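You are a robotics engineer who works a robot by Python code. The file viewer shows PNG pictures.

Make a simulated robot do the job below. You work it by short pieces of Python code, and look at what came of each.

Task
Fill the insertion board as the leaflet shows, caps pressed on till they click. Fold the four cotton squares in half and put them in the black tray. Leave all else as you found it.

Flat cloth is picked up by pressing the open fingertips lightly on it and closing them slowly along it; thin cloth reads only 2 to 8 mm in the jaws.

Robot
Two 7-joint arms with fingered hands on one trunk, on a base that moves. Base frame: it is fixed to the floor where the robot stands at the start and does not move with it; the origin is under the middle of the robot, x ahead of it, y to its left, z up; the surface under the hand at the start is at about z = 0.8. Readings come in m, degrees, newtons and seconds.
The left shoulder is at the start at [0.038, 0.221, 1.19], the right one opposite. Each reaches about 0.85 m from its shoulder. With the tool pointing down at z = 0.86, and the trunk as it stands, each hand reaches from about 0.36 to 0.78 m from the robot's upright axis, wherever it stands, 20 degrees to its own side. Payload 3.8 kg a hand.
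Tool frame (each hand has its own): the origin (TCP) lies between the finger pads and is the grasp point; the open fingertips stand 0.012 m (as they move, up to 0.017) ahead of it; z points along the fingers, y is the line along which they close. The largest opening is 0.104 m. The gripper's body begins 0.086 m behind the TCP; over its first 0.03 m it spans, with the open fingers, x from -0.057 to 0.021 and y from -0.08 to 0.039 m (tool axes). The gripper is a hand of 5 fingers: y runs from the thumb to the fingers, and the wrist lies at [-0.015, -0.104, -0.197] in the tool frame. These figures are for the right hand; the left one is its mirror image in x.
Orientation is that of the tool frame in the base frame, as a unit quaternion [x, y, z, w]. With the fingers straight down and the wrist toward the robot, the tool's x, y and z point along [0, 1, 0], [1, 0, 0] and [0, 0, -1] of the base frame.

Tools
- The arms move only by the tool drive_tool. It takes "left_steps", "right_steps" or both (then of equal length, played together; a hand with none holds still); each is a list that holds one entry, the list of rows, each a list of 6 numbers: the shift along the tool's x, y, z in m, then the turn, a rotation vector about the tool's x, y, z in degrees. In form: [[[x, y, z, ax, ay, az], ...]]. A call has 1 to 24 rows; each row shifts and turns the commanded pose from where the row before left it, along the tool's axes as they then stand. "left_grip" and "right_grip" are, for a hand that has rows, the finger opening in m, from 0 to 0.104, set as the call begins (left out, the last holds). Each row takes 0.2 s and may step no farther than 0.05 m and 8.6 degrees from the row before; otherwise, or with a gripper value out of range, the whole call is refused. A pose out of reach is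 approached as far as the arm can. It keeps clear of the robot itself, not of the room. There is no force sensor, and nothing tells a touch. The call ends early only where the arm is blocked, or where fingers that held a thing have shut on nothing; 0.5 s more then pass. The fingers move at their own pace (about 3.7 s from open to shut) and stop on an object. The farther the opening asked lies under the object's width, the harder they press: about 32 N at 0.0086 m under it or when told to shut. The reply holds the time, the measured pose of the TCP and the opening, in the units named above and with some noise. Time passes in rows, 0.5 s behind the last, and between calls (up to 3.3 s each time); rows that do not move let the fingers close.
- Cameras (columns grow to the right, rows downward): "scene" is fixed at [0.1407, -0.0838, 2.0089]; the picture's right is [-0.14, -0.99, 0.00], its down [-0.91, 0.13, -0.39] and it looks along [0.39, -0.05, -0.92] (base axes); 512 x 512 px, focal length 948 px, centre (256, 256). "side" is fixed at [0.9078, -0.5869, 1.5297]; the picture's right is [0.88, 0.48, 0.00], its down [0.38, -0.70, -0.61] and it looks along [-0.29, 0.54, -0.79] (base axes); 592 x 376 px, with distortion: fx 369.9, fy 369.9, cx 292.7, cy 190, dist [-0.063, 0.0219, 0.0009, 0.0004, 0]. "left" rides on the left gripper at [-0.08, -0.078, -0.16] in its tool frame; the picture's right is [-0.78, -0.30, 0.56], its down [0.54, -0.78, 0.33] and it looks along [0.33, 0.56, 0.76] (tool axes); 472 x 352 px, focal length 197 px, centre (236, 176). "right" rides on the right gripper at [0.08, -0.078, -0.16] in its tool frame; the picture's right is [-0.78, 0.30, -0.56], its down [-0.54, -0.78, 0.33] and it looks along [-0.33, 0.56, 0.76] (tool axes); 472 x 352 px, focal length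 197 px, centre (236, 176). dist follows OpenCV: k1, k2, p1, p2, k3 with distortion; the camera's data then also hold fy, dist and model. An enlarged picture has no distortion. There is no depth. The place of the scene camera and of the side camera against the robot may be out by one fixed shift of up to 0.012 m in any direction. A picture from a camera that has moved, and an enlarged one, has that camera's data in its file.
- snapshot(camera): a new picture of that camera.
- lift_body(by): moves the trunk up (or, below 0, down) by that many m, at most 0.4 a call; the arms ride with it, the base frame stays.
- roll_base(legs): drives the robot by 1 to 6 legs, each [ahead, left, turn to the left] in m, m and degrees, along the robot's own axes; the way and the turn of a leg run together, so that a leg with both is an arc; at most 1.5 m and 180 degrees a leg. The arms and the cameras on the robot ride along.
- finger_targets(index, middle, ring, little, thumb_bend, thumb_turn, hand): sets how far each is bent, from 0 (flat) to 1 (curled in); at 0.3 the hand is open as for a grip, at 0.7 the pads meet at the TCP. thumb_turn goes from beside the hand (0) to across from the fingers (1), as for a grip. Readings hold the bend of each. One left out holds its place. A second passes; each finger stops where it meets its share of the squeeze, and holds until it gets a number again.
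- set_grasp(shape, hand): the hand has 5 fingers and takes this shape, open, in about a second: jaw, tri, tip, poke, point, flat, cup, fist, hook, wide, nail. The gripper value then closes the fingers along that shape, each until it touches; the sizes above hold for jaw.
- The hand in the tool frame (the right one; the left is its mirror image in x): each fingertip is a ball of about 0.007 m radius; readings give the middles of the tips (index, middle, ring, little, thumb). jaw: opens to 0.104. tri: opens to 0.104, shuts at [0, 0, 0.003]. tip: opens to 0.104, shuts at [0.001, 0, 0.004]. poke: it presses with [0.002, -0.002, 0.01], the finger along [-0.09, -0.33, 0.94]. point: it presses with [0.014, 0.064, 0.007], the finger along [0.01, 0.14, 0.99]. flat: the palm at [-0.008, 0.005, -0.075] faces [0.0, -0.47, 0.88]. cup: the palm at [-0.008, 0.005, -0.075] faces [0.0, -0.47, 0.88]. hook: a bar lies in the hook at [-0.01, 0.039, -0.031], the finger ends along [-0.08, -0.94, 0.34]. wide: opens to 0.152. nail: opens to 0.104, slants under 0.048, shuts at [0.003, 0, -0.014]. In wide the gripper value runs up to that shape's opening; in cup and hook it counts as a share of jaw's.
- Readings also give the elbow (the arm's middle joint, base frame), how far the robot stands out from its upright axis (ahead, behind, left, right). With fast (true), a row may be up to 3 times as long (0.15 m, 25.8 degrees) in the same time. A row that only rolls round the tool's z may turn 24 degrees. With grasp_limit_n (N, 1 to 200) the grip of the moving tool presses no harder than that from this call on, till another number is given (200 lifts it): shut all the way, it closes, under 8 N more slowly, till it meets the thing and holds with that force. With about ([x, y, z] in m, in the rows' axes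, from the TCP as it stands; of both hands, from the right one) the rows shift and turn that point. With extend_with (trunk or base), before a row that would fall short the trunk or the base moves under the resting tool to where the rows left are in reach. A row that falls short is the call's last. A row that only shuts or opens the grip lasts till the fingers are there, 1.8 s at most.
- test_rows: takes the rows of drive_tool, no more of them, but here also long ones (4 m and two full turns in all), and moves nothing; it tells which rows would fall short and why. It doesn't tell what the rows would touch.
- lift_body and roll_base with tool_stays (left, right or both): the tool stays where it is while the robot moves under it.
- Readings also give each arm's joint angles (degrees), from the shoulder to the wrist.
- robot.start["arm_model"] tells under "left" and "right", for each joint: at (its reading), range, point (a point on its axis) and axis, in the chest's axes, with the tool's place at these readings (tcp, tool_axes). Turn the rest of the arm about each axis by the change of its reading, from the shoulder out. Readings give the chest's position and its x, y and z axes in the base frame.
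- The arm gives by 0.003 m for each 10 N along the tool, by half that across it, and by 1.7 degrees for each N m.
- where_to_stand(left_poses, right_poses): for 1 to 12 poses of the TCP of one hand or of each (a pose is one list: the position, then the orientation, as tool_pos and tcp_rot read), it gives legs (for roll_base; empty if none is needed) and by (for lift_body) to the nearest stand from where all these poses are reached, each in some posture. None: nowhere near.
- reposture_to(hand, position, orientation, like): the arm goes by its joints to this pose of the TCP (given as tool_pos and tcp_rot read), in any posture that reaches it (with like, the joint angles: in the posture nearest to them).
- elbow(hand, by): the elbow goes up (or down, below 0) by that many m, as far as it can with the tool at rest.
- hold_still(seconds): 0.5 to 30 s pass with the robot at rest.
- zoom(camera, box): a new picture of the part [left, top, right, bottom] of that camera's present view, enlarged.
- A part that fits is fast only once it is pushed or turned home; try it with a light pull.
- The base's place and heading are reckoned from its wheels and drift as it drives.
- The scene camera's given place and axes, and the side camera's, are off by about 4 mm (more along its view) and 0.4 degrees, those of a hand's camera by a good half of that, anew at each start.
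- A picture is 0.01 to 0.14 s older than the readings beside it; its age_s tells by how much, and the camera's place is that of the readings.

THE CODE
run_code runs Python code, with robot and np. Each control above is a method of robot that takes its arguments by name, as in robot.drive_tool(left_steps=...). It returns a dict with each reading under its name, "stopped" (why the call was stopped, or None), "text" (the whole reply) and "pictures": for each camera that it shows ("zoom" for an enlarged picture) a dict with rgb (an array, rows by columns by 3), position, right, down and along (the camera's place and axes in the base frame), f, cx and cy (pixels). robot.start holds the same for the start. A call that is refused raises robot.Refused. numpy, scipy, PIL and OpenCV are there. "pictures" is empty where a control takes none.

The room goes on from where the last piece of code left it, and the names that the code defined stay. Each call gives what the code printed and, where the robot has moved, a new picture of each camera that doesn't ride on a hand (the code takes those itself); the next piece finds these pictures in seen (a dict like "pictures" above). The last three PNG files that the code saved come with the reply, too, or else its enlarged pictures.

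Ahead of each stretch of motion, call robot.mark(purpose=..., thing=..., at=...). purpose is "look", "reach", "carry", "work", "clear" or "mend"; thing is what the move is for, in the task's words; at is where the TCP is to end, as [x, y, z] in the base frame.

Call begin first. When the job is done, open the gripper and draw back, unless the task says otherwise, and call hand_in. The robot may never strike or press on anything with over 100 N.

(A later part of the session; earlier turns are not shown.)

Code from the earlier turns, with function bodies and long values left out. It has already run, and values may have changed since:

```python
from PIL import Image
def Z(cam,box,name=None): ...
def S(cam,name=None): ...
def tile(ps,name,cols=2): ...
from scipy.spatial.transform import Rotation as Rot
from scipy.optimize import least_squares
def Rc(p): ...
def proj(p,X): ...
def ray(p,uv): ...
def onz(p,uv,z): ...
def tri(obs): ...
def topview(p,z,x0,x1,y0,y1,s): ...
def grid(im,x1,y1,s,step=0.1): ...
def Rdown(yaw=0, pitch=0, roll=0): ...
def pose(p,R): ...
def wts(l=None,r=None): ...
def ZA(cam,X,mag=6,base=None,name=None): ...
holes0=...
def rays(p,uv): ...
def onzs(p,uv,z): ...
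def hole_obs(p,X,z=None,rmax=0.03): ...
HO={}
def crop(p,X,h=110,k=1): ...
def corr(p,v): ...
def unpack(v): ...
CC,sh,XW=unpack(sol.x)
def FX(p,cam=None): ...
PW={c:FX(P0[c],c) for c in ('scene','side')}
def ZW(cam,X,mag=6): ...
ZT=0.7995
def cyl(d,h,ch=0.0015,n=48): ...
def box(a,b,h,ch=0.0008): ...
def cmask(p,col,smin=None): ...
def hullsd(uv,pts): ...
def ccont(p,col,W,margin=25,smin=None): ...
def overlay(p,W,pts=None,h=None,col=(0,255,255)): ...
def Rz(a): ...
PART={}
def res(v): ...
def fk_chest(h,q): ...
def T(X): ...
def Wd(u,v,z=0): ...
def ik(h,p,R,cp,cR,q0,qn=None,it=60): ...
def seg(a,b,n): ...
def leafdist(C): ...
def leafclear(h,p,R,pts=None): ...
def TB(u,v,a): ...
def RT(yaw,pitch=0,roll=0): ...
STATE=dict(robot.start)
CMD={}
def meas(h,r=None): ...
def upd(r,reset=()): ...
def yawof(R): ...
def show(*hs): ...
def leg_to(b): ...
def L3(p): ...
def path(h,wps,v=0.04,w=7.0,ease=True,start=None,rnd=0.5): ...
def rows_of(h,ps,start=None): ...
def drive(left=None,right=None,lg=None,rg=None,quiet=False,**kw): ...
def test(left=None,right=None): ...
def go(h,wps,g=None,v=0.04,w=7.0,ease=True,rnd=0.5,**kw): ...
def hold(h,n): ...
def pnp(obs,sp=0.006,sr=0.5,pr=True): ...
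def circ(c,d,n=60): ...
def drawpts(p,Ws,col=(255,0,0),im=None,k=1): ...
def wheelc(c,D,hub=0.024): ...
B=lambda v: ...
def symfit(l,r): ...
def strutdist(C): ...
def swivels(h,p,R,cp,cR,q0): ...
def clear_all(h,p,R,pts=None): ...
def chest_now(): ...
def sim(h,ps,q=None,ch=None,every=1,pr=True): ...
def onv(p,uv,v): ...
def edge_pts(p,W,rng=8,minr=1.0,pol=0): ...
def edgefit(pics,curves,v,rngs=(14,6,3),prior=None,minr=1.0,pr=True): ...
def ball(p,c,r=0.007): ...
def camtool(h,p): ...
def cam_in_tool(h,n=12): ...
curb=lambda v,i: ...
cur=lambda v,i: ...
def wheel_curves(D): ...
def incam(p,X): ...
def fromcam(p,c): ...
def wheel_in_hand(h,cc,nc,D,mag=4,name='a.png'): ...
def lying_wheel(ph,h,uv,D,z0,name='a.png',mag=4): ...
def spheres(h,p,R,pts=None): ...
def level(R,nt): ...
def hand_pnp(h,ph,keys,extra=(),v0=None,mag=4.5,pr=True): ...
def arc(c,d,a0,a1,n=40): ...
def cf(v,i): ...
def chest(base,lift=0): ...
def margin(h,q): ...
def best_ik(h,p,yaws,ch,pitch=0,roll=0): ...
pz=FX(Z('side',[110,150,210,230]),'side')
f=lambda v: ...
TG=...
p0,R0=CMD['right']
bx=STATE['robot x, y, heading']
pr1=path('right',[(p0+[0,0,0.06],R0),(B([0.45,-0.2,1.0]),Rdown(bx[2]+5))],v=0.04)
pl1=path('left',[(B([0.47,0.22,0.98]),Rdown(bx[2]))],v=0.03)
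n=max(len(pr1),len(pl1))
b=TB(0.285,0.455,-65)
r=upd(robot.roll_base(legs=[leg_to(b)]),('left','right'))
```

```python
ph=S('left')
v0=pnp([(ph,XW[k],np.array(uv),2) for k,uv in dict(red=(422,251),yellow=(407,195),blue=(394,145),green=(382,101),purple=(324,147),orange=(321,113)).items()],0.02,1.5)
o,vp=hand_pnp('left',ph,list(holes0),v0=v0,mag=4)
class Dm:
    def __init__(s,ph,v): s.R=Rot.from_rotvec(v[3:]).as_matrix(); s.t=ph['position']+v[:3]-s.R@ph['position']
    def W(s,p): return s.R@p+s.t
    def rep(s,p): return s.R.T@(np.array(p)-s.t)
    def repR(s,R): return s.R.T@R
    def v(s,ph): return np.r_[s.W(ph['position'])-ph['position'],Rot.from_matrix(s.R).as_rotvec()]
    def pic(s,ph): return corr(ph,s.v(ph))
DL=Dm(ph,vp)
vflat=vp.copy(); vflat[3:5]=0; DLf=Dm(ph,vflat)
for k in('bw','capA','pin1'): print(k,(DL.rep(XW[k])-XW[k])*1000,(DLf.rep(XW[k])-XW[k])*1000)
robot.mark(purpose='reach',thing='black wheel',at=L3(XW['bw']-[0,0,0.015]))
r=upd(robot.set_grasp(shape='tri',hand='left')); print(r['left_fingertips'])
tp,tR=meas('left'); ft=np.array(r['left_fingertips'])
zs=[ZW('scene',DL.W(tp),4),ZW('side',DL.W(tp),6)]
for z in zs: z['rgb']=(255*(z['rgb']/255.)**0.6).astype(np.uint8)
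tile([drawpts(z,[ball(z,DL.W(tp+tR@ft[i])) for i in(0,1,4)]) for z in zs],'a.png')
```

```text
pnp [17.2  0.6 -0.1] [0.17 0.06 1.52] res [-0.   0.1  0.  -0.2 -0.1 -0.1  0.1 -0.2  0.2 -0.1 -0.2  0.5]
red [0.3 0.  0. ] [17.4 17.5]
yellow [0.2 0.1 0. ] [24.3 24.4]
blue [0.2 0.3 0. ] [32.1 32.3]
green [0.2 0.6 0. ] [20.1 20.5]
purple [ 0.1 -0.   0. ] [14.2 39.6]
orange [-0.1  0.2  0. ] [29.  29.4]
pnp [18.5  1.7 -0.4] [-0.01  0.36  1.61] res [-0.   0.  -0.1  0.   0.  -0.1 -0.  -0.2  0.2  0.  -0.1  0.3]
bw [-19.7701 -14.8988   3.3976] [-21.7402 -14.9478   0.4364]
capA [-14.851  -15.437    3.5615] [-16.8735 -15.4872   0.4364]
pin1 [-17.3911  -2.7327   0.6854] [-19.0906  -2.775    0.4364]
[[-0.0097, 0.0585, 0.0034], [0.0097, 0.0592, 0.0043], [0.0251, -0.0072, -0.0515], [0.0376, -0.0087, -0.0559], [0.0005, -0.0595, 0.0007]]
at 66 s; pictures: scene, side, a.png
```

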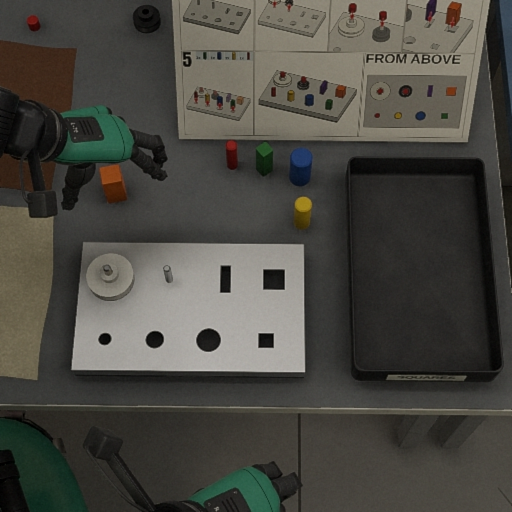

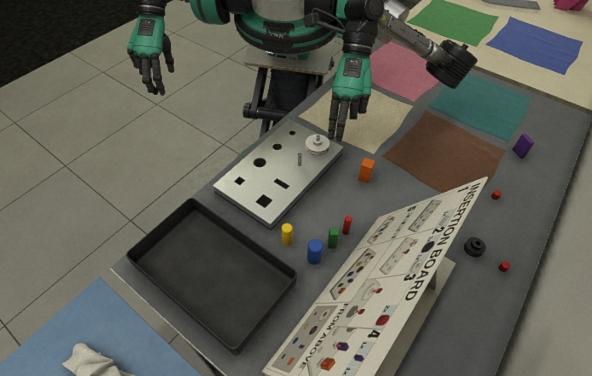

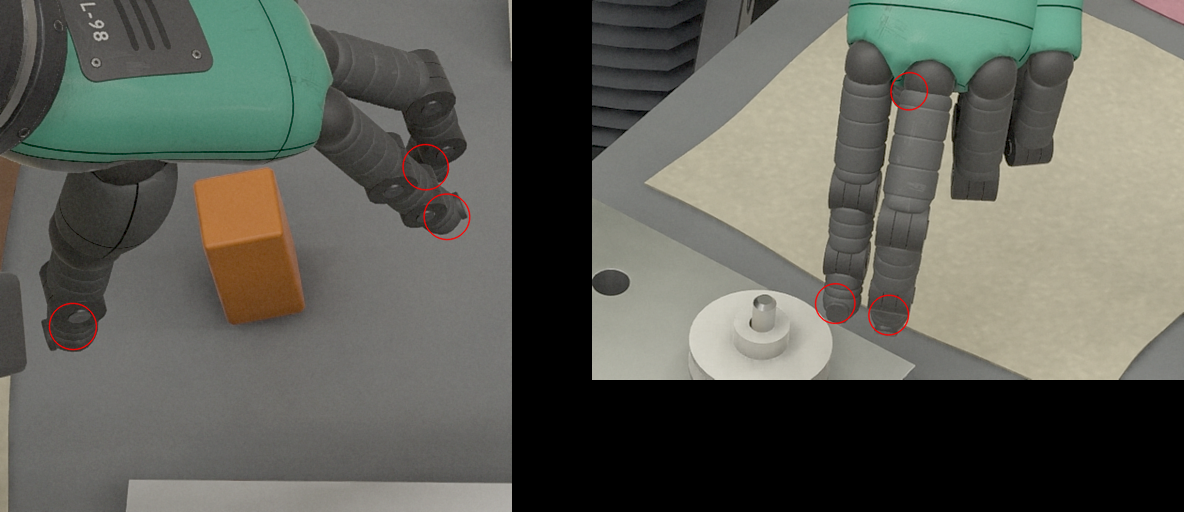

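```python
DD={'left':DLf}
def wp_(h,p,R): return (DD[h].rep(p),DD[h].repR(R))
def simW(h,ps,every=2):
    q=np.array(STATE[h+'_joint angles']); D=DD[h]
    for i,(p,R) in enumerate(ps):
        q,e,pts=ik(h,p,R,*chest_now(),q)
        if i%every==0 or i==len(ps)-1:
            pw=(D.R@pts.T).T+D.t; print(i,T(D.W(p)).round(3),'e %.3f'%e,clear_all(h,D.W(p),D.R@R,pw),np.round(q),'elb',T(pw[3]).round(2))
RB=RT(-42)
Gb=np.r_[XW['bw'][:2],ZT+0.0115]
ps=path('left',[wp_('left',Wd(0.88,0.21,0.94),RT(-52)),wp_('left',Wd(1.04,0.16,0.875),RB),wp_('left',Gb+[0,0,0.04],RB)],v=0.045)
simW('left',ps); t=test(left=ps)
if t.startswith('every'):
    drive(left=ps,lg=0.062)
    ph=S('left'); cb=lying_wheel(ph,'left',proj(ph,DLf.rep(XW['bw']))[0],0.042,0.8245,mag=5); print((cb-DLf.rep(XW['bw']))*1000)
```

```text
0 [0.714 0.137 0.974] e 0.000 leaf 0.178(10) strut 0.223(9) wall 0.342 low 0.151 [ 68.  67. -26. 131.  67. -99.  50.] elb [0.81 0.48 1.  ]
2 [0.791 0.171 0.958] e 0.000 leaf 0.125(9) strut 0.179(9) wall 0.350 low 0.177 [ 51.  92. -17. 129.  77. -78.  46.] elb [0.8  0.58 1.07]
4 [0.871 0.194 0.939] e 0.000 leaf 0.075(9) strut 0.158(9) wall 0.270 low 0.158 [ 48. 106. -26. 120.  82. -61.  41.] elb [0.78 0.61 1.13]
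6 [0.952 0.187 0.911] e 0.000 leaf 0.068(9) strut 0.147(9) wall 0.190 low 0.130 [ 43.  96. -24. 106.  76. -62.  35.] elb [0.8  0.59 1.09]
8 [1.028 0.163 0.88 ] e 0.000 leaf 0.087(5) strut 0.133(9) wall 0.115 low 0.099 [ 50.  73. -19.  86.  60. -72.  24.] elb [0.81 0.52 0.99]
10 [1.071 0.129 0.851] e 0.000 leaf 0.037(0) strut 0.120(9) wall 0.072 low 0.070 [ 62.  60. -24.  68.  51. -70.  15.] elb [0.81 0.46 0.97]
every row is in reach
left fingertips at the last pose, as now bent (base frame): [[1.084, -0.107, 0.849], [1.099, -0.097, 0.848], [1.072, -0.035, 0.904], [1.079, -0.027, 0.911], [1.02, -0.008, 0.851]]
left pos [ 1.0565 -0.0552  0.8513] T [1.0521 0.111  0.8513] yaw -52.4 z [ 0.  0. -1.] cmd-meas mm [-0.6 -0.3  0.1] deg [ 0.   0.  -0.2] open 0.063 q [64.6, 62.2, -29.0, 67.6, 53.8, -68.9, 16.1]
t 69.2 base [0.3473, 0.4118, -75.8] chest [0.3602, 0.3708, 1.0646] [0.0627, -0.2442, 0.9677] [-0.145, 0.312]
edgefit n 157 med 0.25
wheel [ 1.0556 -0.0543  0.8291] [1.0511 0.1118 0.8291]
[-0.3151  1.1679  3.998 ]
at 69 s; pictures: scene, side, a.png
```

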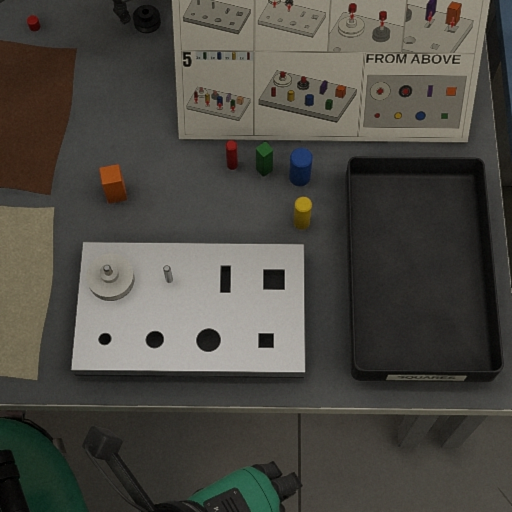

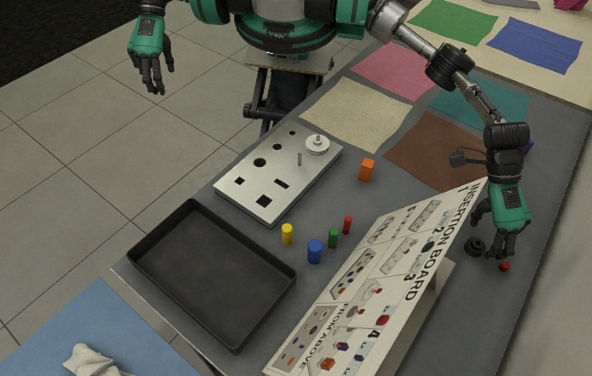

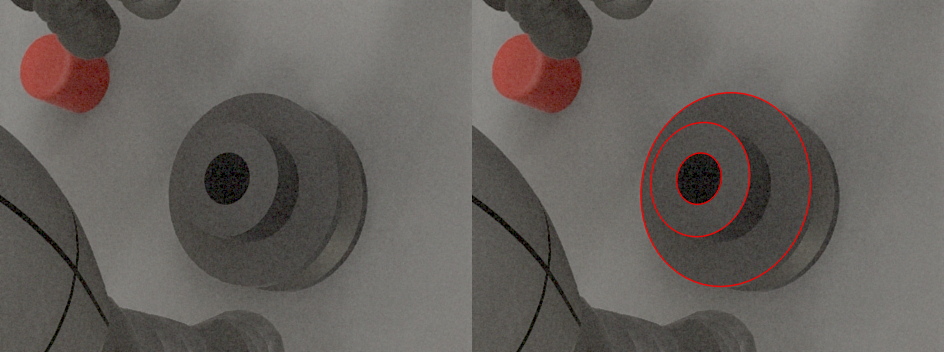

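```python
import copy
def shifted(D,rep,Wp):
    E=copy.copy(D); E.t=D.t+(np.array(Wp)-D.W(rep)); return E
D2=shifted(DLf,cb,XW['bw']); tp,tR=meas('left'); ft=np.array(STATE['left_fingertips'])
zs=[ZW('scene',D2.W(tp),6),ZW('side',D2.W(tp),6)]
for z in zs: z['rgb']=(255*(z['rgb']/255.)**0.6).astype(np.uint8)
tile([drawpts(z,[ball(z,D2.W(tp+tR@ft[i])) for i in(0,1,4)]) for z in zs],'a.png'); print(ft)
```

```text
[[-0.0097  0.0375  0.0042]
 [ 0.0092  0.0377  0.0037]
 [ 0.0257 -0.0072 -0.0556]
 [ 0.037  -0.0088 -0.0602]
 [ 0.0001 -0.0386  0.0025]]
at 69 s; pictures: a.png
```

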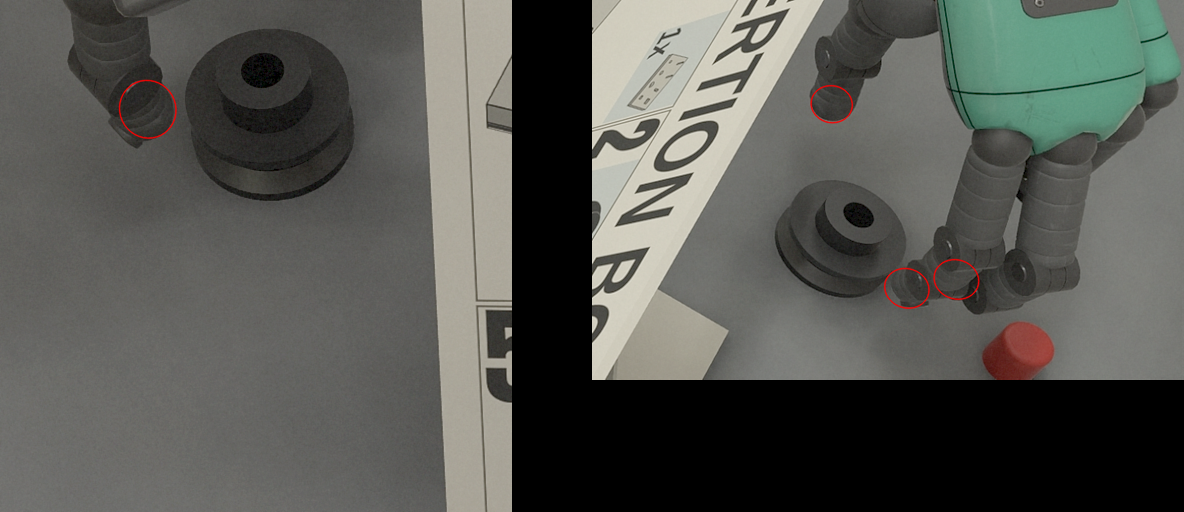

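```python
def offs(h): return CMD[h][0]-meas(h)[0]
p0,R0=CMD['left']
G=D2.rep(np.r_[XW['bw'][:2],ZT+0.0112])+offs('left')*[1,1,0]
drive(left=path('left',[(G,R0)],v=0.015),lg=0.058)
drive(left=hold('left',2),lg=0.0,grasp_limit_n=20); print(STATE['left_fingertips'])
wc=incam(S('left'),cb); wn=Rc(ph)@np.array([0,0,1.])
wc,wn,wp,wnw,ph=wheel_in_hand('left',wc,wn,0.042,mag=5)
tp,tR=meas('left'); ft=np.array(STATE['left_fingertips']); print([tp+tR@ft[i]-wp for i in(0,1,4)])
```

```text
left pos [ 1.0562 -0.0548  0.8145] T [1.0517 0.1114 0.8145] yaw -52.4 z [ 0.002  0.001 -1.   ] cmd-meas mm [-1.1  0.2  0.6] deg [-0.   0.1 -0.2] open 0.0576 q [61.0, 62.6, -31.1, 67.3, 54.7, -63.6, 17.6]
t 70.4 base [0.3474, 0.4118, -75.8] chest [0.3601, 0.3709, 1.0656] [0.0625, -0.2435, 0.9679] [-0.145, 0.312]
left pos [ 1.0563 -0.0548  0.8146] T [1.0518 0.1114 0.8146] yaw -52.4 z [ 0.003 -0.001 -1.   ] cmd-meas mm [-1.2  0.2  0.5] deg [ 0.1  0.1 -0.2] open 0.0315 q [61.0, 62.6, -31.1, 67.3, 54.7, -63.6, 17.6]
t 72.3 base [0.3473, 0.4118, -75.8] chest [0.3602, 0.3708, 1.0656] [0.0626, -0.2435, 0.9679] [-0.145, 0.312]
[[-0.009, 0.0223, 0.0046], [0.0078, 0.0232, 0.0037], [0.0255, -0.007, -0.0625], [0.0366, -0.0083, -0.0661], [0.0006, -0.0263, 0.0024]]
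edgefit n 159 med 0.27
wheel [ 1.0551 -0.0535  0.8294] normal [-0.01  -0.006  1.   ] shift in cam mm [ 0.   0.6 -0.8]
[array([ 0.0077, -0.0245, -0.0194]), array([ 0.0215, -0.0149, -0.0185]), array([-0.0143,  0.0199, -0.0173])]
at 72 s; pictures: scene, side, a.png
```

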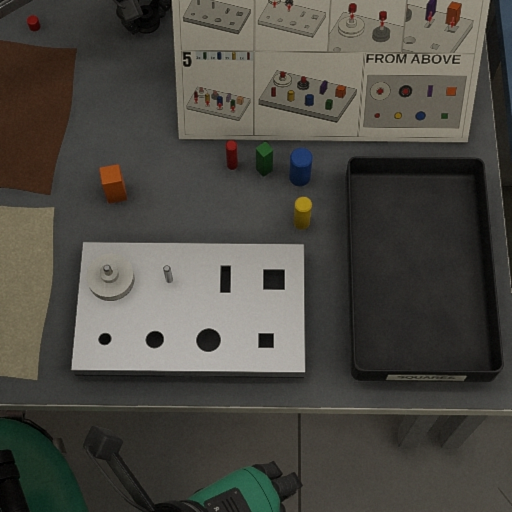

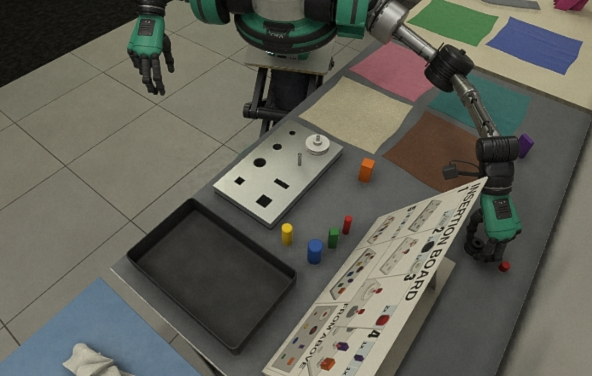

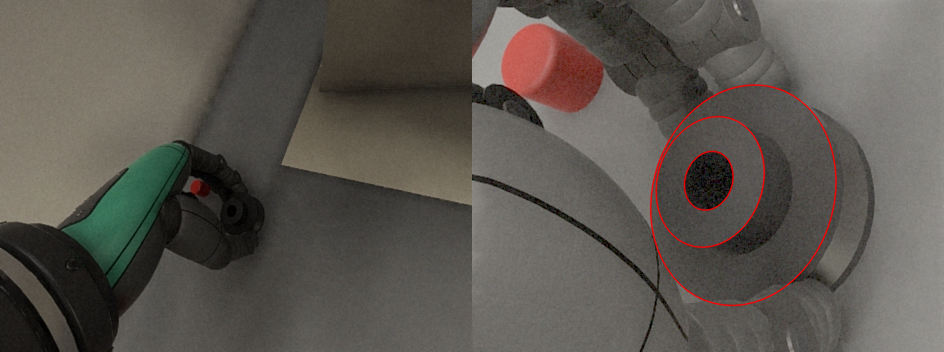

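```python
wt=tR.T@(wp-tp); nt=tR.T@wnw; print(wt,nt)
RP=RT(-112)
H2=XW['pin2']+[0,0,0.025+0.014]-RP@wt
p0,R0=CMD['left']
ps=path('left',[(p0+[0,0,0.03],R0),wp_('left',Wd(1.03,0.19,0.87),RT(-48)),wp_('left',Wd(0.84,0.17,0.915),RT(-75)),wp_('left',H2+Wd(0.04,0.0,0.012),RT(-108)),wp_('left',H2,RP)],v=0.04)
simW('left',ps); t=test(left=ps)
```

```text
[-0.0002 -0.0017 -0.0148] [-0.0099  0.001  -1.    ]
0 [1.069 0.131 0.837] e 0.000 leaf 0.037(0) strut 0.118(9) wall 0.074 low 0.057 [ 63.  63. -31.  68.  55. -66.  17.] elb [0.81 0.47 0.98]
2 [1.027 0.181 0.869] e 0.000 leaf 0.104(5) strut 0.144(9) wall 0.115 low 0.088 [ 47.  82. -24.  87.  71. -63.  19.] elb [0.81 0.55 1.02]
4 [0.955 0.182 0.888] e 0.000 leaf 0.063(9) strut 0.136(9) wall 0.187 low 0.107 [ 41.  96. -25. 102.  84. -54.  19.] elb [0.8  0.59 1.08]
6 [0.882 0.173 0.904] e 0.000 leaf 0.045(9) strut 0.128(9) wall 0.261 low 0.123 [ 42. 101. -26. 113.  90. -53.  17.] elb [0.79 0.6  1.11]
8 [0.81  0.15  0.912] e 0.000 leaf 0.078(10) strut 0.145(9) wall 0.334 low 0.131 [ 42.  93. -20. 119.  88. -59.  14.] elb [0.8  0.58 1.07]
10 [0.744 0.114 0.91 ] e 0.000 leaf 0.120(10) strut 0.157(10) wall 0.348 low 0.129 [ 49.  72. -19. 121.  79. -75.  10.] elb [0.81 0.52 0.99]
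12 [0.679 0.076 0.906] e 0.000 leaf 0.181(10) strut 0.194(10) wall 0.356 low 0.103 [ 59.  57. -28. 119.  75. -82.   5.] elb [0.8  0.45 0.95]
14 [0.627 0.068 0.893] e 0.000 leaf 0.224(10) strut 0.234(10) wall 0.365 low 0.088 [ 60.  52. -33. 121.  73. -82.   5.] elb [0.79 0.43 0.94]
every row is in reach
left fingertips at the last pose, as now bent (base frame): [[0.589, -0.047, 0.89], [0.603, -0.057, 0.89], [0.634, -0.041, 0.956], [0.643, -0.046, 0.961], [0.623, -0.011, 0.891]]
at 72 s; pictures: scene, side
```

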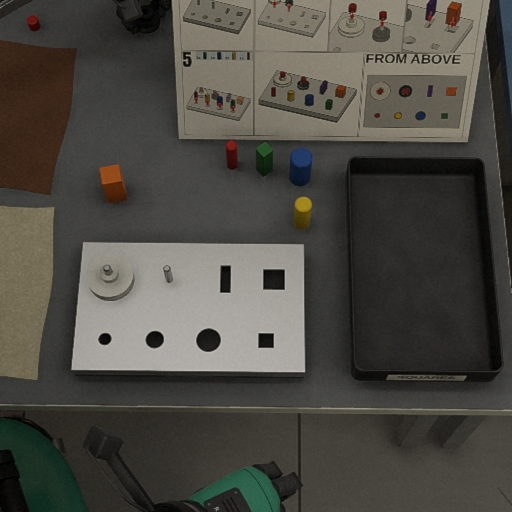

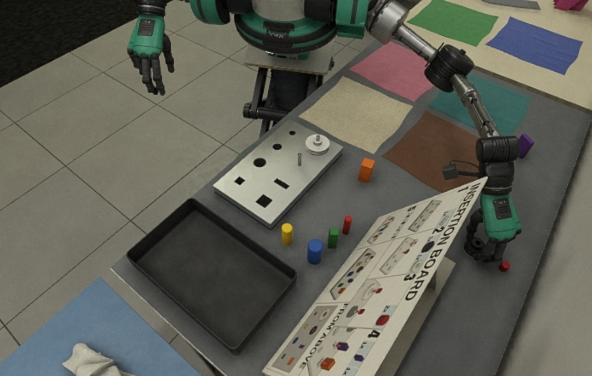

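```python
robot.mark(purpose='carry',thing='black wheel',at=L3(DLf.rep(XW['pin2']-[0,0,0.03])))
drive(left=ps); print(T(STATE['left_elbow']))
wc,wn,wp,wnw,ph=wheel_in_hand('left',wc,wn,0.042,mag=5)
o,vp=hand_pnp('left',ph,['yellow','blue','green','orange','red'],v0=DLf.v(ph),mag=4)
DL=Dm(ph,vp); print('hand cam: off pin',(DL.W(wp)-XW['pin2'])*1000, DL.R@wnw)
zs=[ZW('scene',DL.W(wp),6),ZW('side',DL.W(wp),6)]
for z in zs: z['rgb']=(255*(z['rgb']/255.)**0.6).astype(np.uint8)
cf=lambda v,i:wheel_curves(0.042)(v,0)
vv=edgefit(zs[:1],cf,np.r_[DL.W(wp),0,0],rngs=(5,3,2),minr=1.0,prior=lambda x:np.array([(x[2]-DL.W(wp)[2])*3e3])); print(np.degrees(vv[3:]*10),'scene off pin mm',(vv[:3]-XW['pin2'])*1000)
tile([drawpts(z,cf(vv,0)) for z in zs],'b.png')
```

```text
left pos [ 0.6088 -0.0333  0.8935] T [0.6065 0.0625 0.8935] yaw -122.5 z [ 0.004  0.001 -1.   ] cmd-meas mm [-0.4  0.1  0. ] deg [-0.   0.3 -0.1] open 0.0315 q [61.6, 53.0, -34.9, 121.4, 73.2, -80.8, 5.5]
t 75.7 base [0.3473, 0.4118, -75.8] chest [0.36, 0.3714, 1.0665] [0.062, -0.242, 0.9683] [-0.145, 0.312]
[0.7817 0.4216 0.9459]
edgefit n 165 med 0.28
wheel [ 0.6097 -0.0323  0.9076] normal [-0.015  0.007  1.   ] shift in cam mm [-0.1  0.1  0.5]
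yellow [ 2.4 -0.3  0. ] [24.3 24.4]
blue [ 2.4 -0.1  0. ] [31.9 32.3]
green [2.4 0.2 0. ] [20.  20.4]
orange [17.8 30.4  0. ] [152.7  48.6]
red [ 2.5 -0.4  0. ] [17.5 17.5]
pnp [-23.2  19.4 -10.7] [ -5.45 -10.44  -0.53] res [-13.    4.4 -18.1  25.2 -11.2  47.   11.8 -73.5  22.2  -8.4]
hand cam: off pin [-20.0147   2.9684  46.2599] [-0.1951  0.102   0.9755]
edgefit n 68 med 0.7
[-1.6294 -2.263 ] scene off pin mm [-20.1357   3.2411  46.27  ]
at 76 s; pictures: scene, side, a.png, b.png
```

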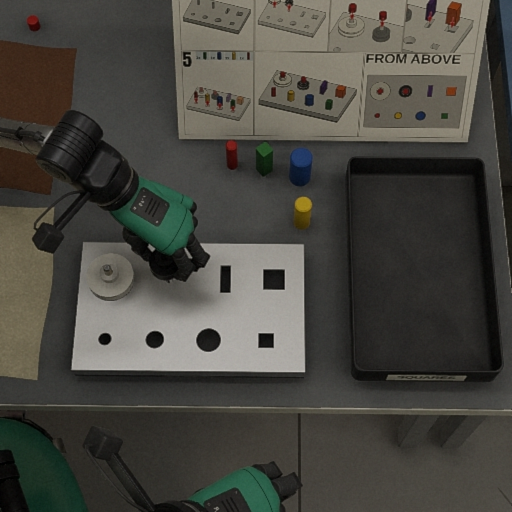

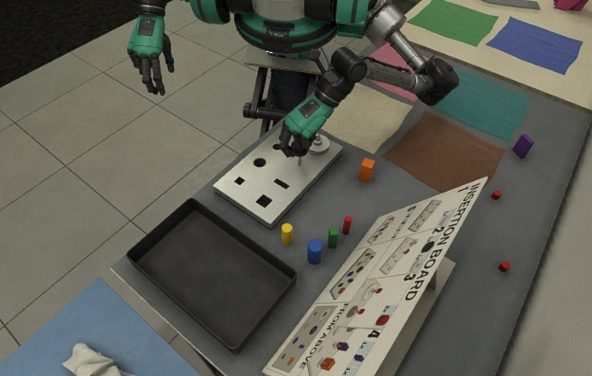

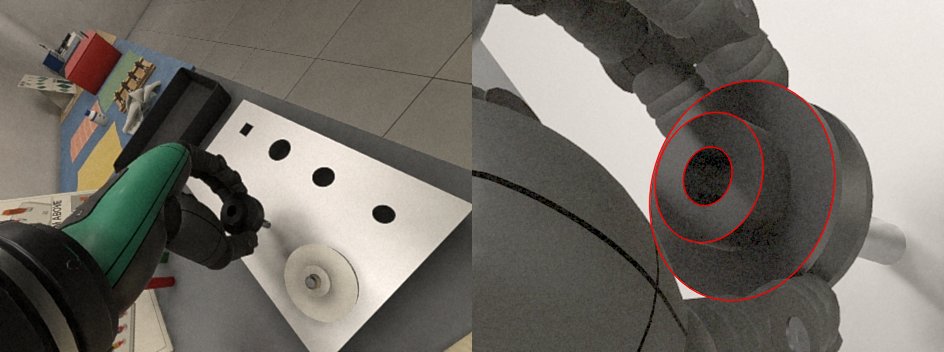

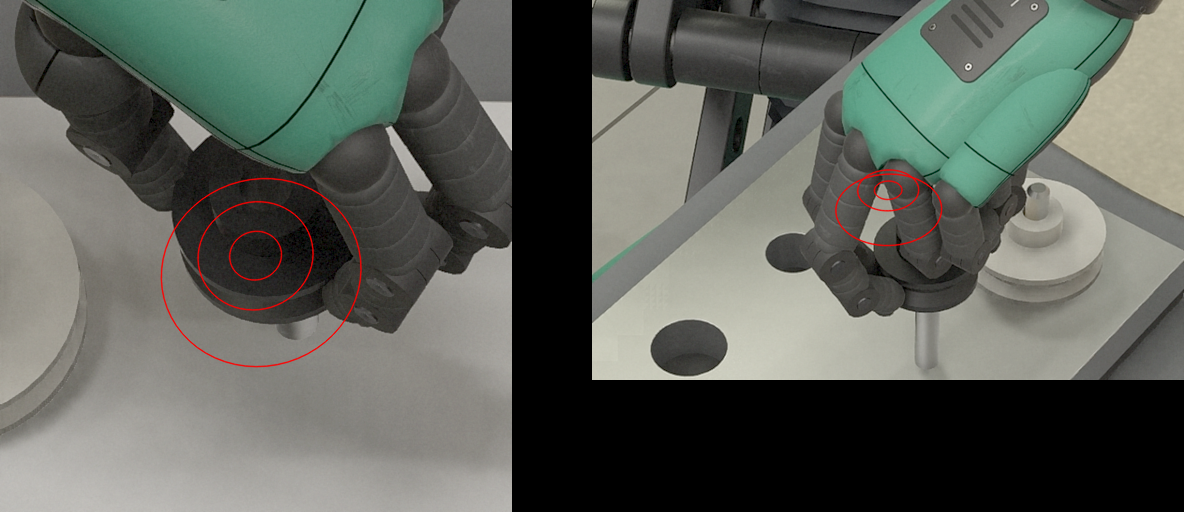

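```python
HA={k:HO['scene',k]['area']*(1-0.0067/1.18)**2 for k in holes0}
def hand_pnp(h,ph,keys,extra=(),v0=None,mag=4,pr=True):
    o=[]
    for k in keys:
        pc0=corr(ph,v0) if v0 is not None else ph
        u,v=proj(pc0,XW[k])[0]
        if not(8<u<464 and 8<v<344): continue
        pp=ZA(h,XW[k],mag,pc0)
        try: oo=hole_obs(corr(pp,v0) if v0 is not None else pp,XW[k],rmax=0.03)
        except Exception: continue
        ok=abs(oo['area']/HA[k]-1)<0.06
        if ok: o.append((pp,XW[k],oo['uv'],0.4))
        if pr: print(k,((oo['c']-XW[k])*1000).round(1),round(oo['area']/HA[k],3),'' if ok else 'REJECTED')
    return o,pnp(o+list(extra),0.015,0.6,pr)
def board_check(keys):
    for k in keys:
        oo=hole_obs(ZW('scene',XW[k],5),XW[k]); print('scene',k,((oo['c']-XW[k])*1000).round(2),round(oo['area']/HA[k],3))
board_check(['red','green','orange'])
o,vp=hand_pnp('left',ph,list(holes0),v0=DLf.v(ph))
DL=Dm(ph,vp); print('hand cam: off pin',(DL.W(wp)-XW['pin2'])*1000, DL.R@wnw)
zs=[ZW('scene',DL.W(wp),6),ZW('side',DL.W(wp),6)]
for z in zs: z['rgb']=(255*(z['rgb']/255.)**0.6).astype(np.uint8)
c=DL.W(wp)
tile([drawpts(z,[circ(c-[0,0,0.01],0.042),circ(c-[0,0,0.025],0.042),circ(XW['pin2']-[0,0,0.04],0.008)]) for z in zs],'b.png')
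```

```text
scene red [-0.08  0.05  0.  ] 1.006
scene green [-0.06  0.    0.  ] 1.001
scene orange [-0.07  0.05  0.  ] 1.002
red [ 2.5 -0.4  0. ] 1.009 
yellow [ 2.4 -0.3  0. ] 0.997 
blue [ 2.4 -0.1  0. ] 0.984 
green [2.4 0.2 0. ] 0.96 
purple [ 28.1 -51.6   0. ] 37.089 REJECTED
orange [17.8 30.2  0. ] 2.792 REJECTED
pnp [15.7  2.5 -0.3] [-0.1  -0.01  1.68] res [-0.  -0.   0.   0.   0.1  0.  -0.1  0. ]
hand cam: off pin [-1.8502  0.0872 38.6119] [-0.0153  0.0081  0.9998]
at 76 s; pictures: b.png
```

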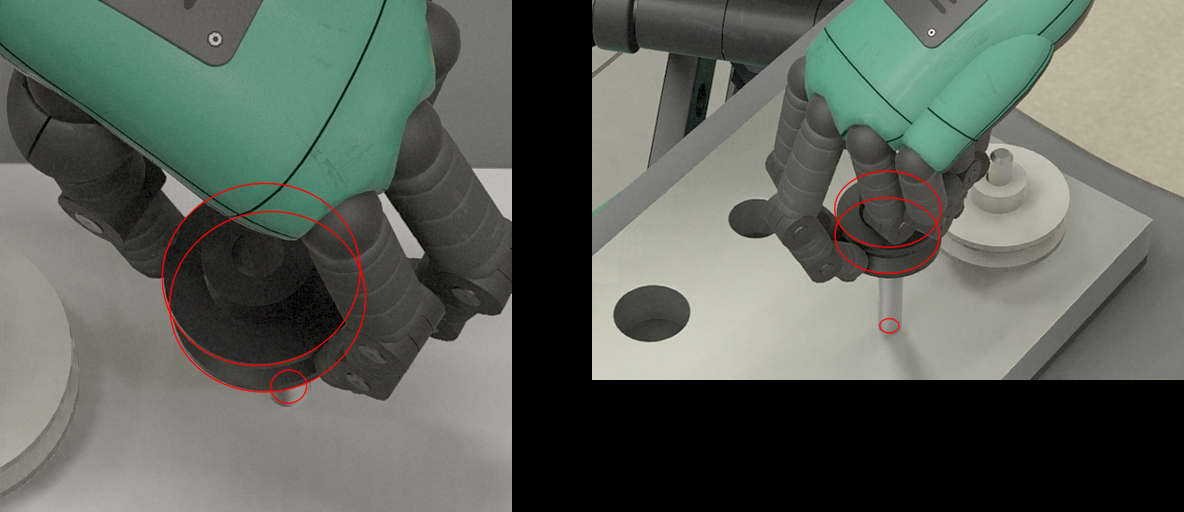

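```python
p0,R0=CMD['left']; A=p0+DL.R.T@np.array([0.0016,-0.0001,0])
drive(left=[(A+[0,0,-z],R0) for z in(0.005,0.010,0.015,0.021,0.030,0.040,0.047,0.052)])
wc,wn,wp,wnw,ph=wheel_in_hand('left',wc,wn,0.042,mag=5)
print('off pin',(DL.W(wp)-XW['pin2'])*1000)
if abs(offs('left')[2])<0.003 and (DL.W(wp)-XW['pin2'])[2]<-0.011:
    robot.mark(purpose='clear',thing='black wheel',at=L3(CMD['left'][0]+[0,0,0.06]))
    drive(left=hold('left',1),lg=0.05)
tile([ZW('scene',XW['pin2'],4),ZW('side',XW['pin2'],5)],'b.png')
```

```text
left pos [ 0.6103 -0.0336  0.8419] T [0.608  0.0625 0.8419] yaw -122.5 z [ 0.002  0.001 -1.   ] cmd-meas mm [-0.3  0.2 -0.4] deg [-0.1  0.1 -0.1] open 0.0315 q [54.5, 54.6, -36.6, 121.5, 68.9, -73.9, 3.3]
t 77.6 base [0.3473, 0.4118, -75.8] chest [0.3599, 0.3715, 1.0666] [0.062, -0.2418, 0.9683] [-0.145, 0.312]
edgefit n 145 med 0.37
wheel [ 0.6114 -0.0327  0.856 ] normal [-0.008  0.003  1.   ] shift in cam mm [-0.1 -0.   0.2]
off pin [ -0.0957  -0.4099 -12.9457]
left pos [ 0.6105 -0.0336  0.8417] T [0.6082 0.0625 0.8417] yaw -122.5 z [ 0.002 -0.001 -1.   ] cmd-meas mm [-0.5  0.2 -0.2] deg [ 0.   0.1 -0.1] open 0.0501 q [54.5, 54.7, -36.5, 121.5, 68.9, -73.9, 3.3]
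t 79.1 base [0.3474, 0.4118, -75.8] chest [0.36, 0.3714, 1.0665] [0.0621, -0.2419, 0.9683] [-0.145, 0.312]
at 79 s; pictures: scene, side, a.png, b.png
```

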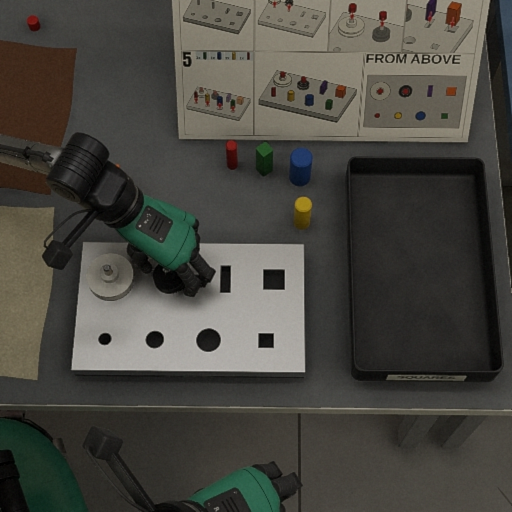

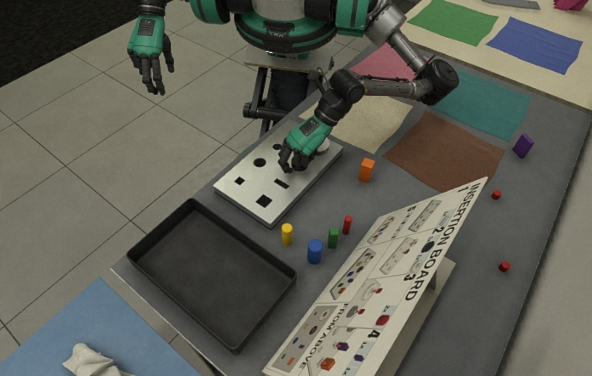

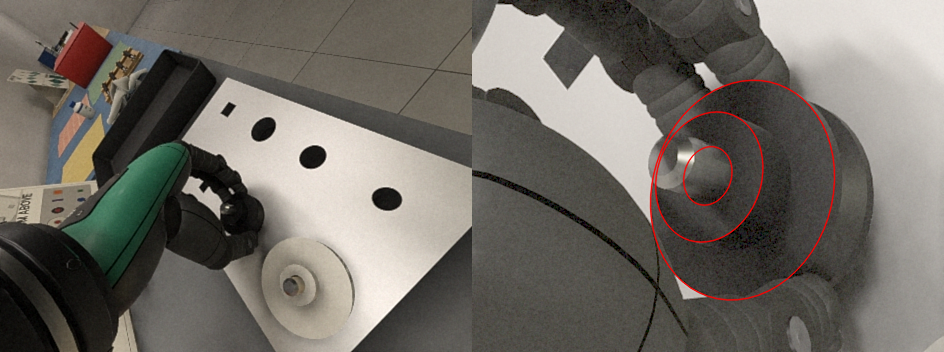

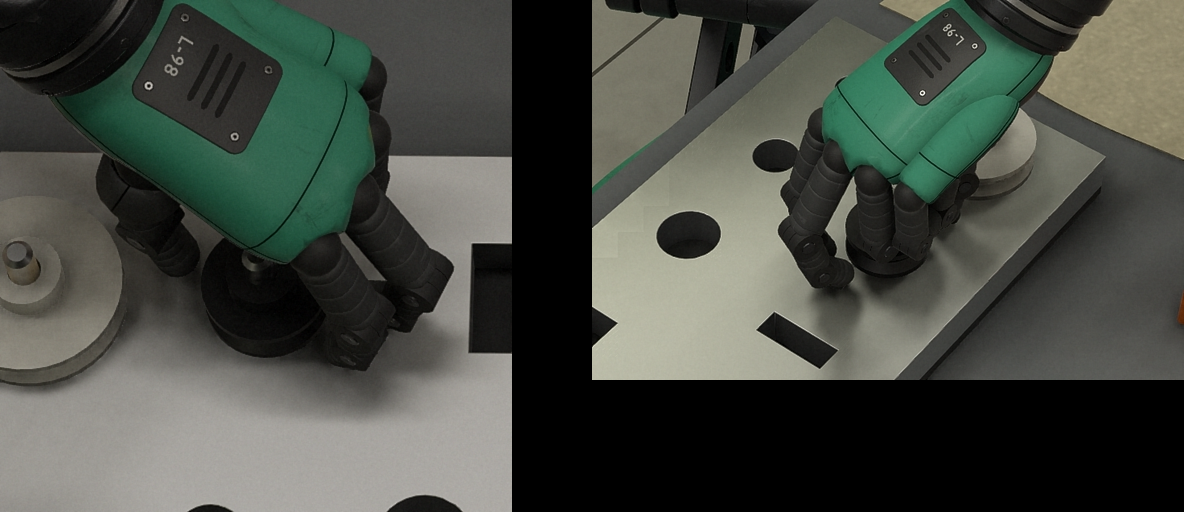

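```python
DF=D2   # correction that held at the far end
RC=RT(-28)
cB=np.r_[PART['capB'][:2],ZT]
p0,R0=CMD['left']
ps=path('left',[(p0+[0,0,0.06],R0),wp_('left',Wd(0.84,0.18,0.925),RT(-72)),wp_('left',Wd(1.06,0.18,0.885),RT(-38)),(DF.rep(cB+[0,0,0.043]),DF.repR(RC))],v=0.045)
simW('left',ps); t=test(left=ps)
t2=test(left=ps+[(DF.rep(cB+[0,0,0.010]),DF.repR(RC))])
```

```text
0 [0.628 0.068 0.868] e 0.000 leaf 0.210(10) strut 0.220(10) wall 0.364 low 0.087 [ 58.  54. -35. 122.  71. -77.   4.] elb [0.79 0.44 0.94]
2 [0.684 0.098 0.907] e 0.000 leaf 0.175(10) strut 0.195(10) wall 0.350 low 0.120 [ 56.  64. -27. 124.  76. -78.  10.] elb [0.81 0.49 0.97]
4 [0.758 0.137 0.916] e 0.000 leaf 0.114(10) strut 0.165(10) wall 0.349 low 0.135 [ 44.  83. -17. 124.  83. -68.  15.] elb [0.81 0.56 1.03]
6 [0.835 0.168 0.919] e 0.000 leaf 0.081(9) strut 0.145(9) wall 0.308 low 0.139 [ 39. 104. -21. 119.  92. -52.  19.] elb [0.78 0.6  1.12]
8 [0.92 0.18 0.91] e 0.000 leaf 0.045(9) strut 0.133(9) wall 0.222 low 0.130 [ 36. 102. -20. 108.  87. -53.  24.] elb [0.79 0.59 1.11]
10 [1.008 0.18  0.894] e 0.000 leaf 0.088(7) strut 0.143(9) wall 0.134 low 0.114 [ 38.  78.  -9.  92.  65. -71.  23.] elb [0.81 0.55 1.01]
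12 [1.09  0.158 0.87 ] e 0.000 leaf 0.045(0) strut 0.131(0) wall 0.055 low 0.090 [ 62.  61. -20.  68.  47. -74.  20.] elb [0.81 0.47 0.98]
14 [1.14  0.123 0.846] e 0.000 leaf 0.015(0) strut 0.086(0) wall 0.008 low 0.066 [ 81.  47. -27.  38.  35. -66.  14.] elb [0.8  0.38 1.  ]
every row is in reach
left fingertips at the last pose, as now bent (base frame): [[1.142, -0.102, 0.843], [1.154, -0.088, 0.843], [1.134, -0.052, 0.904], [1.14, -0.041, 0.911], [1.097, -0.054, 0.844]]
every row is in reach
left fingertips at the last pose, as now bent (base frame): [[1.142, -0.102, 0.81], [1.154, -0.088, 0.81], [1.134, -0.052, 0.871], [1.14, -0.041, 0.878], [1.097, -0.054, 0.811]]
at 79 s; pictures: scene, side
```

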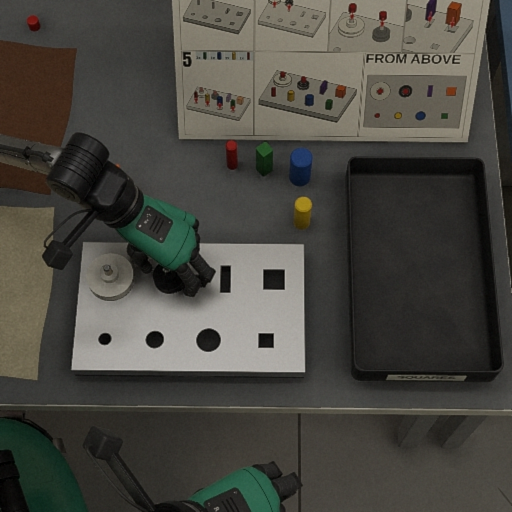

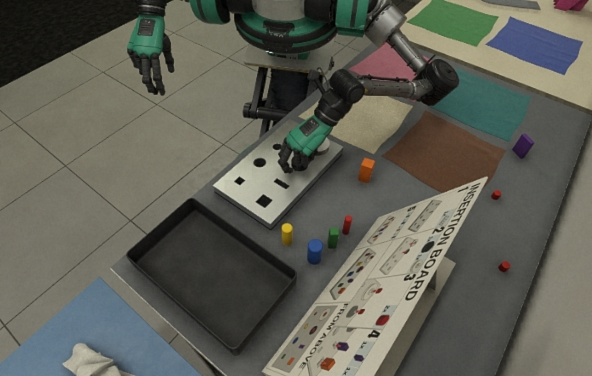

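```python
RC=RT(-37)
ps=path('left',[(p0+[0,0,0.06],R0),wp_('left',Wd(0.84,0.18,0.925),RT(-72)),wp_('left',Wd(1.06,0.18,0.88),RT(-44)),(DF.rep(cB+Wd(-0.004,0.002,0.04)),DF.repR(RC))],v=0.045)
simW('left',ps[-3:],1); t=test(left=ps+[(DF.rep(cB+[0,0,0.010]),DF.repR(RC))])
robot.mark(purpose='reach',thing='red cap',at=L3(DF.rep(cB+[0,0,0.013])))
drive(left=ps[:3],quiet=True) if False else None
def posemodel(M,v): return M@Rot.from_rotvec(np.array(v[3:6])*10).as_matrix().T+v[:3]
def fit_part(pics,col,M,v,free=(0,1,2),prior=None,margin=25,pr=True,bias=0.0,name=None,h=120):
    v=np.array(v,float); free=list(free)
    def full(x): w=v.copy(); w[free]=x; return w
    for it,(sc_,mg) in enumerate(((6,margin),(2,12),(0.8,6))):
        pts=[ccont(p,col,posemodel(M,v),mg) for p in pics]
        def f(x):
            w=full(x); W=posemodel(M,w); r=np.concatenate([hullsd(proj(p,W),q)[0]+0.5-bias for p,q in zip(pics,pts)])/sc_
            r=np.where(r<0,-np.sqrt(np.log1p(r*r)),np.sqrt(2*(np.sqrt(1+r*r)-1)))
            return np.r_[r*0.4,prior(w)] if prior else r
        s=least_squares(f,v[free],x_scale=0.001,diff_step=1e-5 if False else None); v=full(s.x)
    W=posemodel(M,v)
    if pr: print('fit',[(len(q),int((np.abs(hullsd(proj(p,W),q)[0]+0.5)<1.2).sum()) if len(q) else 0) for p,q in zip(pics,pts)])
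    if name: tile([overlay(p,W,h=h) for p in pics],name,len(pics))
    return v
CAP=cyl(0.018,0.018,0.001)
if t.startswith('every'):
    drive(left=ps,lg=0.046)
    ph=S('left'); zc=ZA('left',DF.rep(cB+[0,0,0.009]),6,ph)
    vc=fit_part([zc],'red',CAP,np.r_[DF.rep(cB),0,0,0],name='a.png'); print(vc[:3],(vc[:3]-DF.rep(cB))*1000)
    vc2=fit_part([zc],'red',CAP,np.r_[DF.rep(cB),0,0,0],free=(0,1)); print((vc2[:3]-DF.rep(cB))*1000)
    tp,tR=meas('left'); ft=np.array(STATE['left_fingertips']); z=ZW('side',DF.W(tp),6); z['rgb']=(255*(z['rgb']/255.)**0.6).astype(np.uint8)
    tile([ph,drawpts(z,[ball(z,DF.W(tp+tR@ft[i])) for i in(0,1,4)])],'b.png')
```

```text
0 [1.087 0.159 0.867] e 0.000 leaf 0.062(0) strut 0.149(0) wall 0.056 low 0.086 [ 61.  64. -22.  67.  54. -71.  12.] elb [0.81 0.48 0.98]
1 [1.121 0.135 0.851] e 0.000 leaf 0.029(0) strut 0.117(0) wall 0.023 low 0.070 [ 73.  54. -26.  50.  47. -68.   7.] elb [0.8  0.42 0.98]
2 [1.136 0.125 0.843] e 0.000 leaf 0.024(0) strut 0.104(0) wall 0.008 low 0.063 [ 80.  49. -28.  38.  44. -64.   4.] elb [0.8  0.39 1.  ]
every row is in reach
left fingertips at the last pose, as now bent (base frame): [[1.138, -0.105, 0.81], [1.151, -0.093, 0.81], [1.137, -0.054, 0.871], [1.145, -0.044, 0.878], [1.101, -0.051, 0.811]]
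STOPPED: stopped in row 3 (left hand): the held thing left the tool; the commanded pose is now the measured one
time: 80.1
left_tool_pos: [0.6629, -0.0166, 0.9067]
left_tcp_rot: [0.979, -0.203, 0.0, 0.004]
left_opening: 0.0447
left_shape: tri
left_bend: [0.52, 0.53, 0.95, 0.96, 0.54, 1.0]
left_fingertips: [[-0.0069, 0.0299, 0.0043], [0.009, 0.0297, 0.0039], [0.0246, -0.0077, -0.0549], [0.0361, -0.0076, -0.0623], [-0.0009, -0.03, 0.0031]]
left_joint angles: [56.6, 62.6, -27.5, 123.9, 75.8, -78.7, 9.4]
left_elbow: [0.8581, 0.3379, 0.966]
right_tool_pos: [0.2698, -0.0737, 1.0009]
right_tcp_rot: [0.986, 0.168, 0.001, -0.002]
right_opening: 0.0708
right_shape: tri
right_bend: [0.43, 0.43, 0.95, 0.96, 0.42, 0
left pos [ 0.6629 -0.0166  0.9067] T [0.6573 0.0875 0.9067] yaw -113.4 z [-0.002 -0.008 -1.   ] cmd-meas mm [0. 0. 0.] deg [0. 0. 0.] open 0.0447 q [56.6, 62.6, -27.5, 123.9, 75.8, -78.7, 9.4]
t 80.1 base [0.3474, 0.4119, -75.8] chest [0.3607, 0.3723, 1.0666] [0.0628, -0.2411, 0.9685] [-0.146, 0.311]
fit [(0, 0)]
Traceback (most recent call last):
  File "code66", line 26, in <module>
    vc=fit_part([zc],'red',CAP,np.r_[DF.rep(cB),0,0,0],name='a.png'); print(vc[:3],(vc[:3]-DF.rep(cB))*1000)
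  File "code66", line 20, in fit_part
    if name: tile([overlay(p,W,h=h) for p in pics],name,len(pics))
             ~~~~^^^^^^^^^^^^^^^^^^^^^^^^^^^^^^^^^^^^^^^^^^^^^^^^^
  File "code2", line 17, in tile
    Image.fromarray(o).save(name)
    ~~~~~~~~~~~~~~~~~~~~~~~^^^^^^
ValueError: cannot write empty image
at 80 s; pictures: scene, side
```

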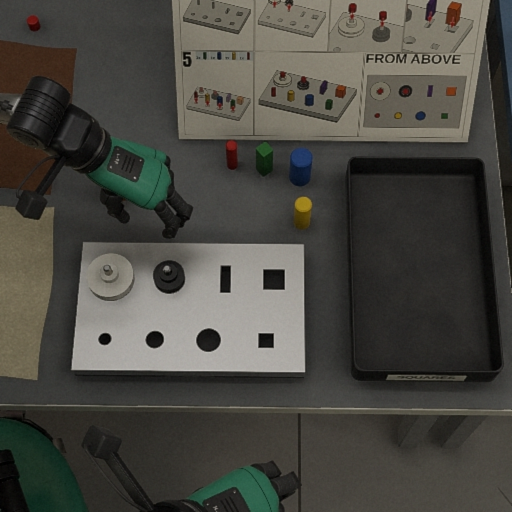

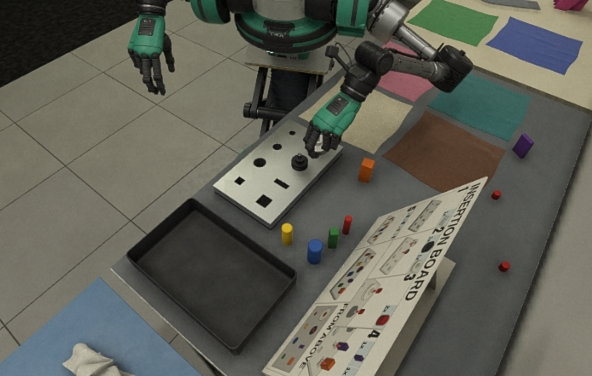

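```python
tile([ZW('scene',(XW['pin1']+XW['pin2'])/2,4.5),ZW('side',(XW['pin1']+XW['pin2'])/2,6)],'c.png')
ps=path('left',[wp_('left',Wd(0.84,0.18,0.925),RT(-72)),wp_('left',Wd(1.06,0.18,0.88),RT(-44)),(DF.rep(cB+Wd(-0.004,0.002,0.04)),DF.repR(RC))],v=0.045)
t=test(left=ps+[(DF.rep(cB+[0,0,0.010]),DF.repR(RC))])
if t.startswith('every'):
    drive(left=ps,lg=0.036)
    ph=S('left'); zc=ZA('left',DF.rep(cB+[0,0,0.009]),6,ph)
    vc=fit_part([zc],'red',CAP,np.r_[DF.rep(cB),0,0,0],name='a.png'); print(vc[:3],(vc[:3]-DF.rep(cB))*1000)
    vc2=fit_part([zc],'red',CAP,np.r_[DF.rep(cB),0,0,0],free=(0,1)); print((vc2[:3]-DF.rep(cB))*1000)
    tp,tR=meas('left'); ft=np.array(STATE['left_fingertips']); z=ZW('side',DF.W(tp),6); z['rgb']=(255*(z['rgb']/255.)**0.6).astype(np.uint8)
    tile([ph,drawpts(z,[ball(z,DF.W(tp+tR@ft[i])) for i in(0,1,4)])],'b.png')
```

```text
every row is in reach
left fingertips at the last pose, as now bent (base frame): [[1.137, -0.102, 0.811], [1.149, -0.091, 0.811], [1.136, -0.053, 0.87], [1.143, -0.045, 0.877], [1.102, -0.052, 0.812]]
left pos [ 1.1194 -0.0715  0.8443] T [1.1168 0.1048 0.8443] yaw -47.5 z [ 0.003  0.003 -1.   ] cmd-meas mm [-0.3 -0.2 -0.4] deg [-0.2  0.2 -0.1] open 0.0357 q [79.9, 49.6, -27.7, 38.8, 43.3, -64.7, 3.9]
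t 83.3 base [0.3473, 0.4118, -75.8] chest [0.3605, 0.3708, 1.0653] [0.0627, -0.2436, 0.9679] [-0.146, 0.311]
fit [(339, 319)]
[ 1.1233 -0.0734  0.8024] [ 0.6871  1.0176 -1.5014]
fit [(339, 274)]
[-0.2184  1.0398  0.    ]
at 83 s; pictures: scene, side, c.png, a.png, b.png
```

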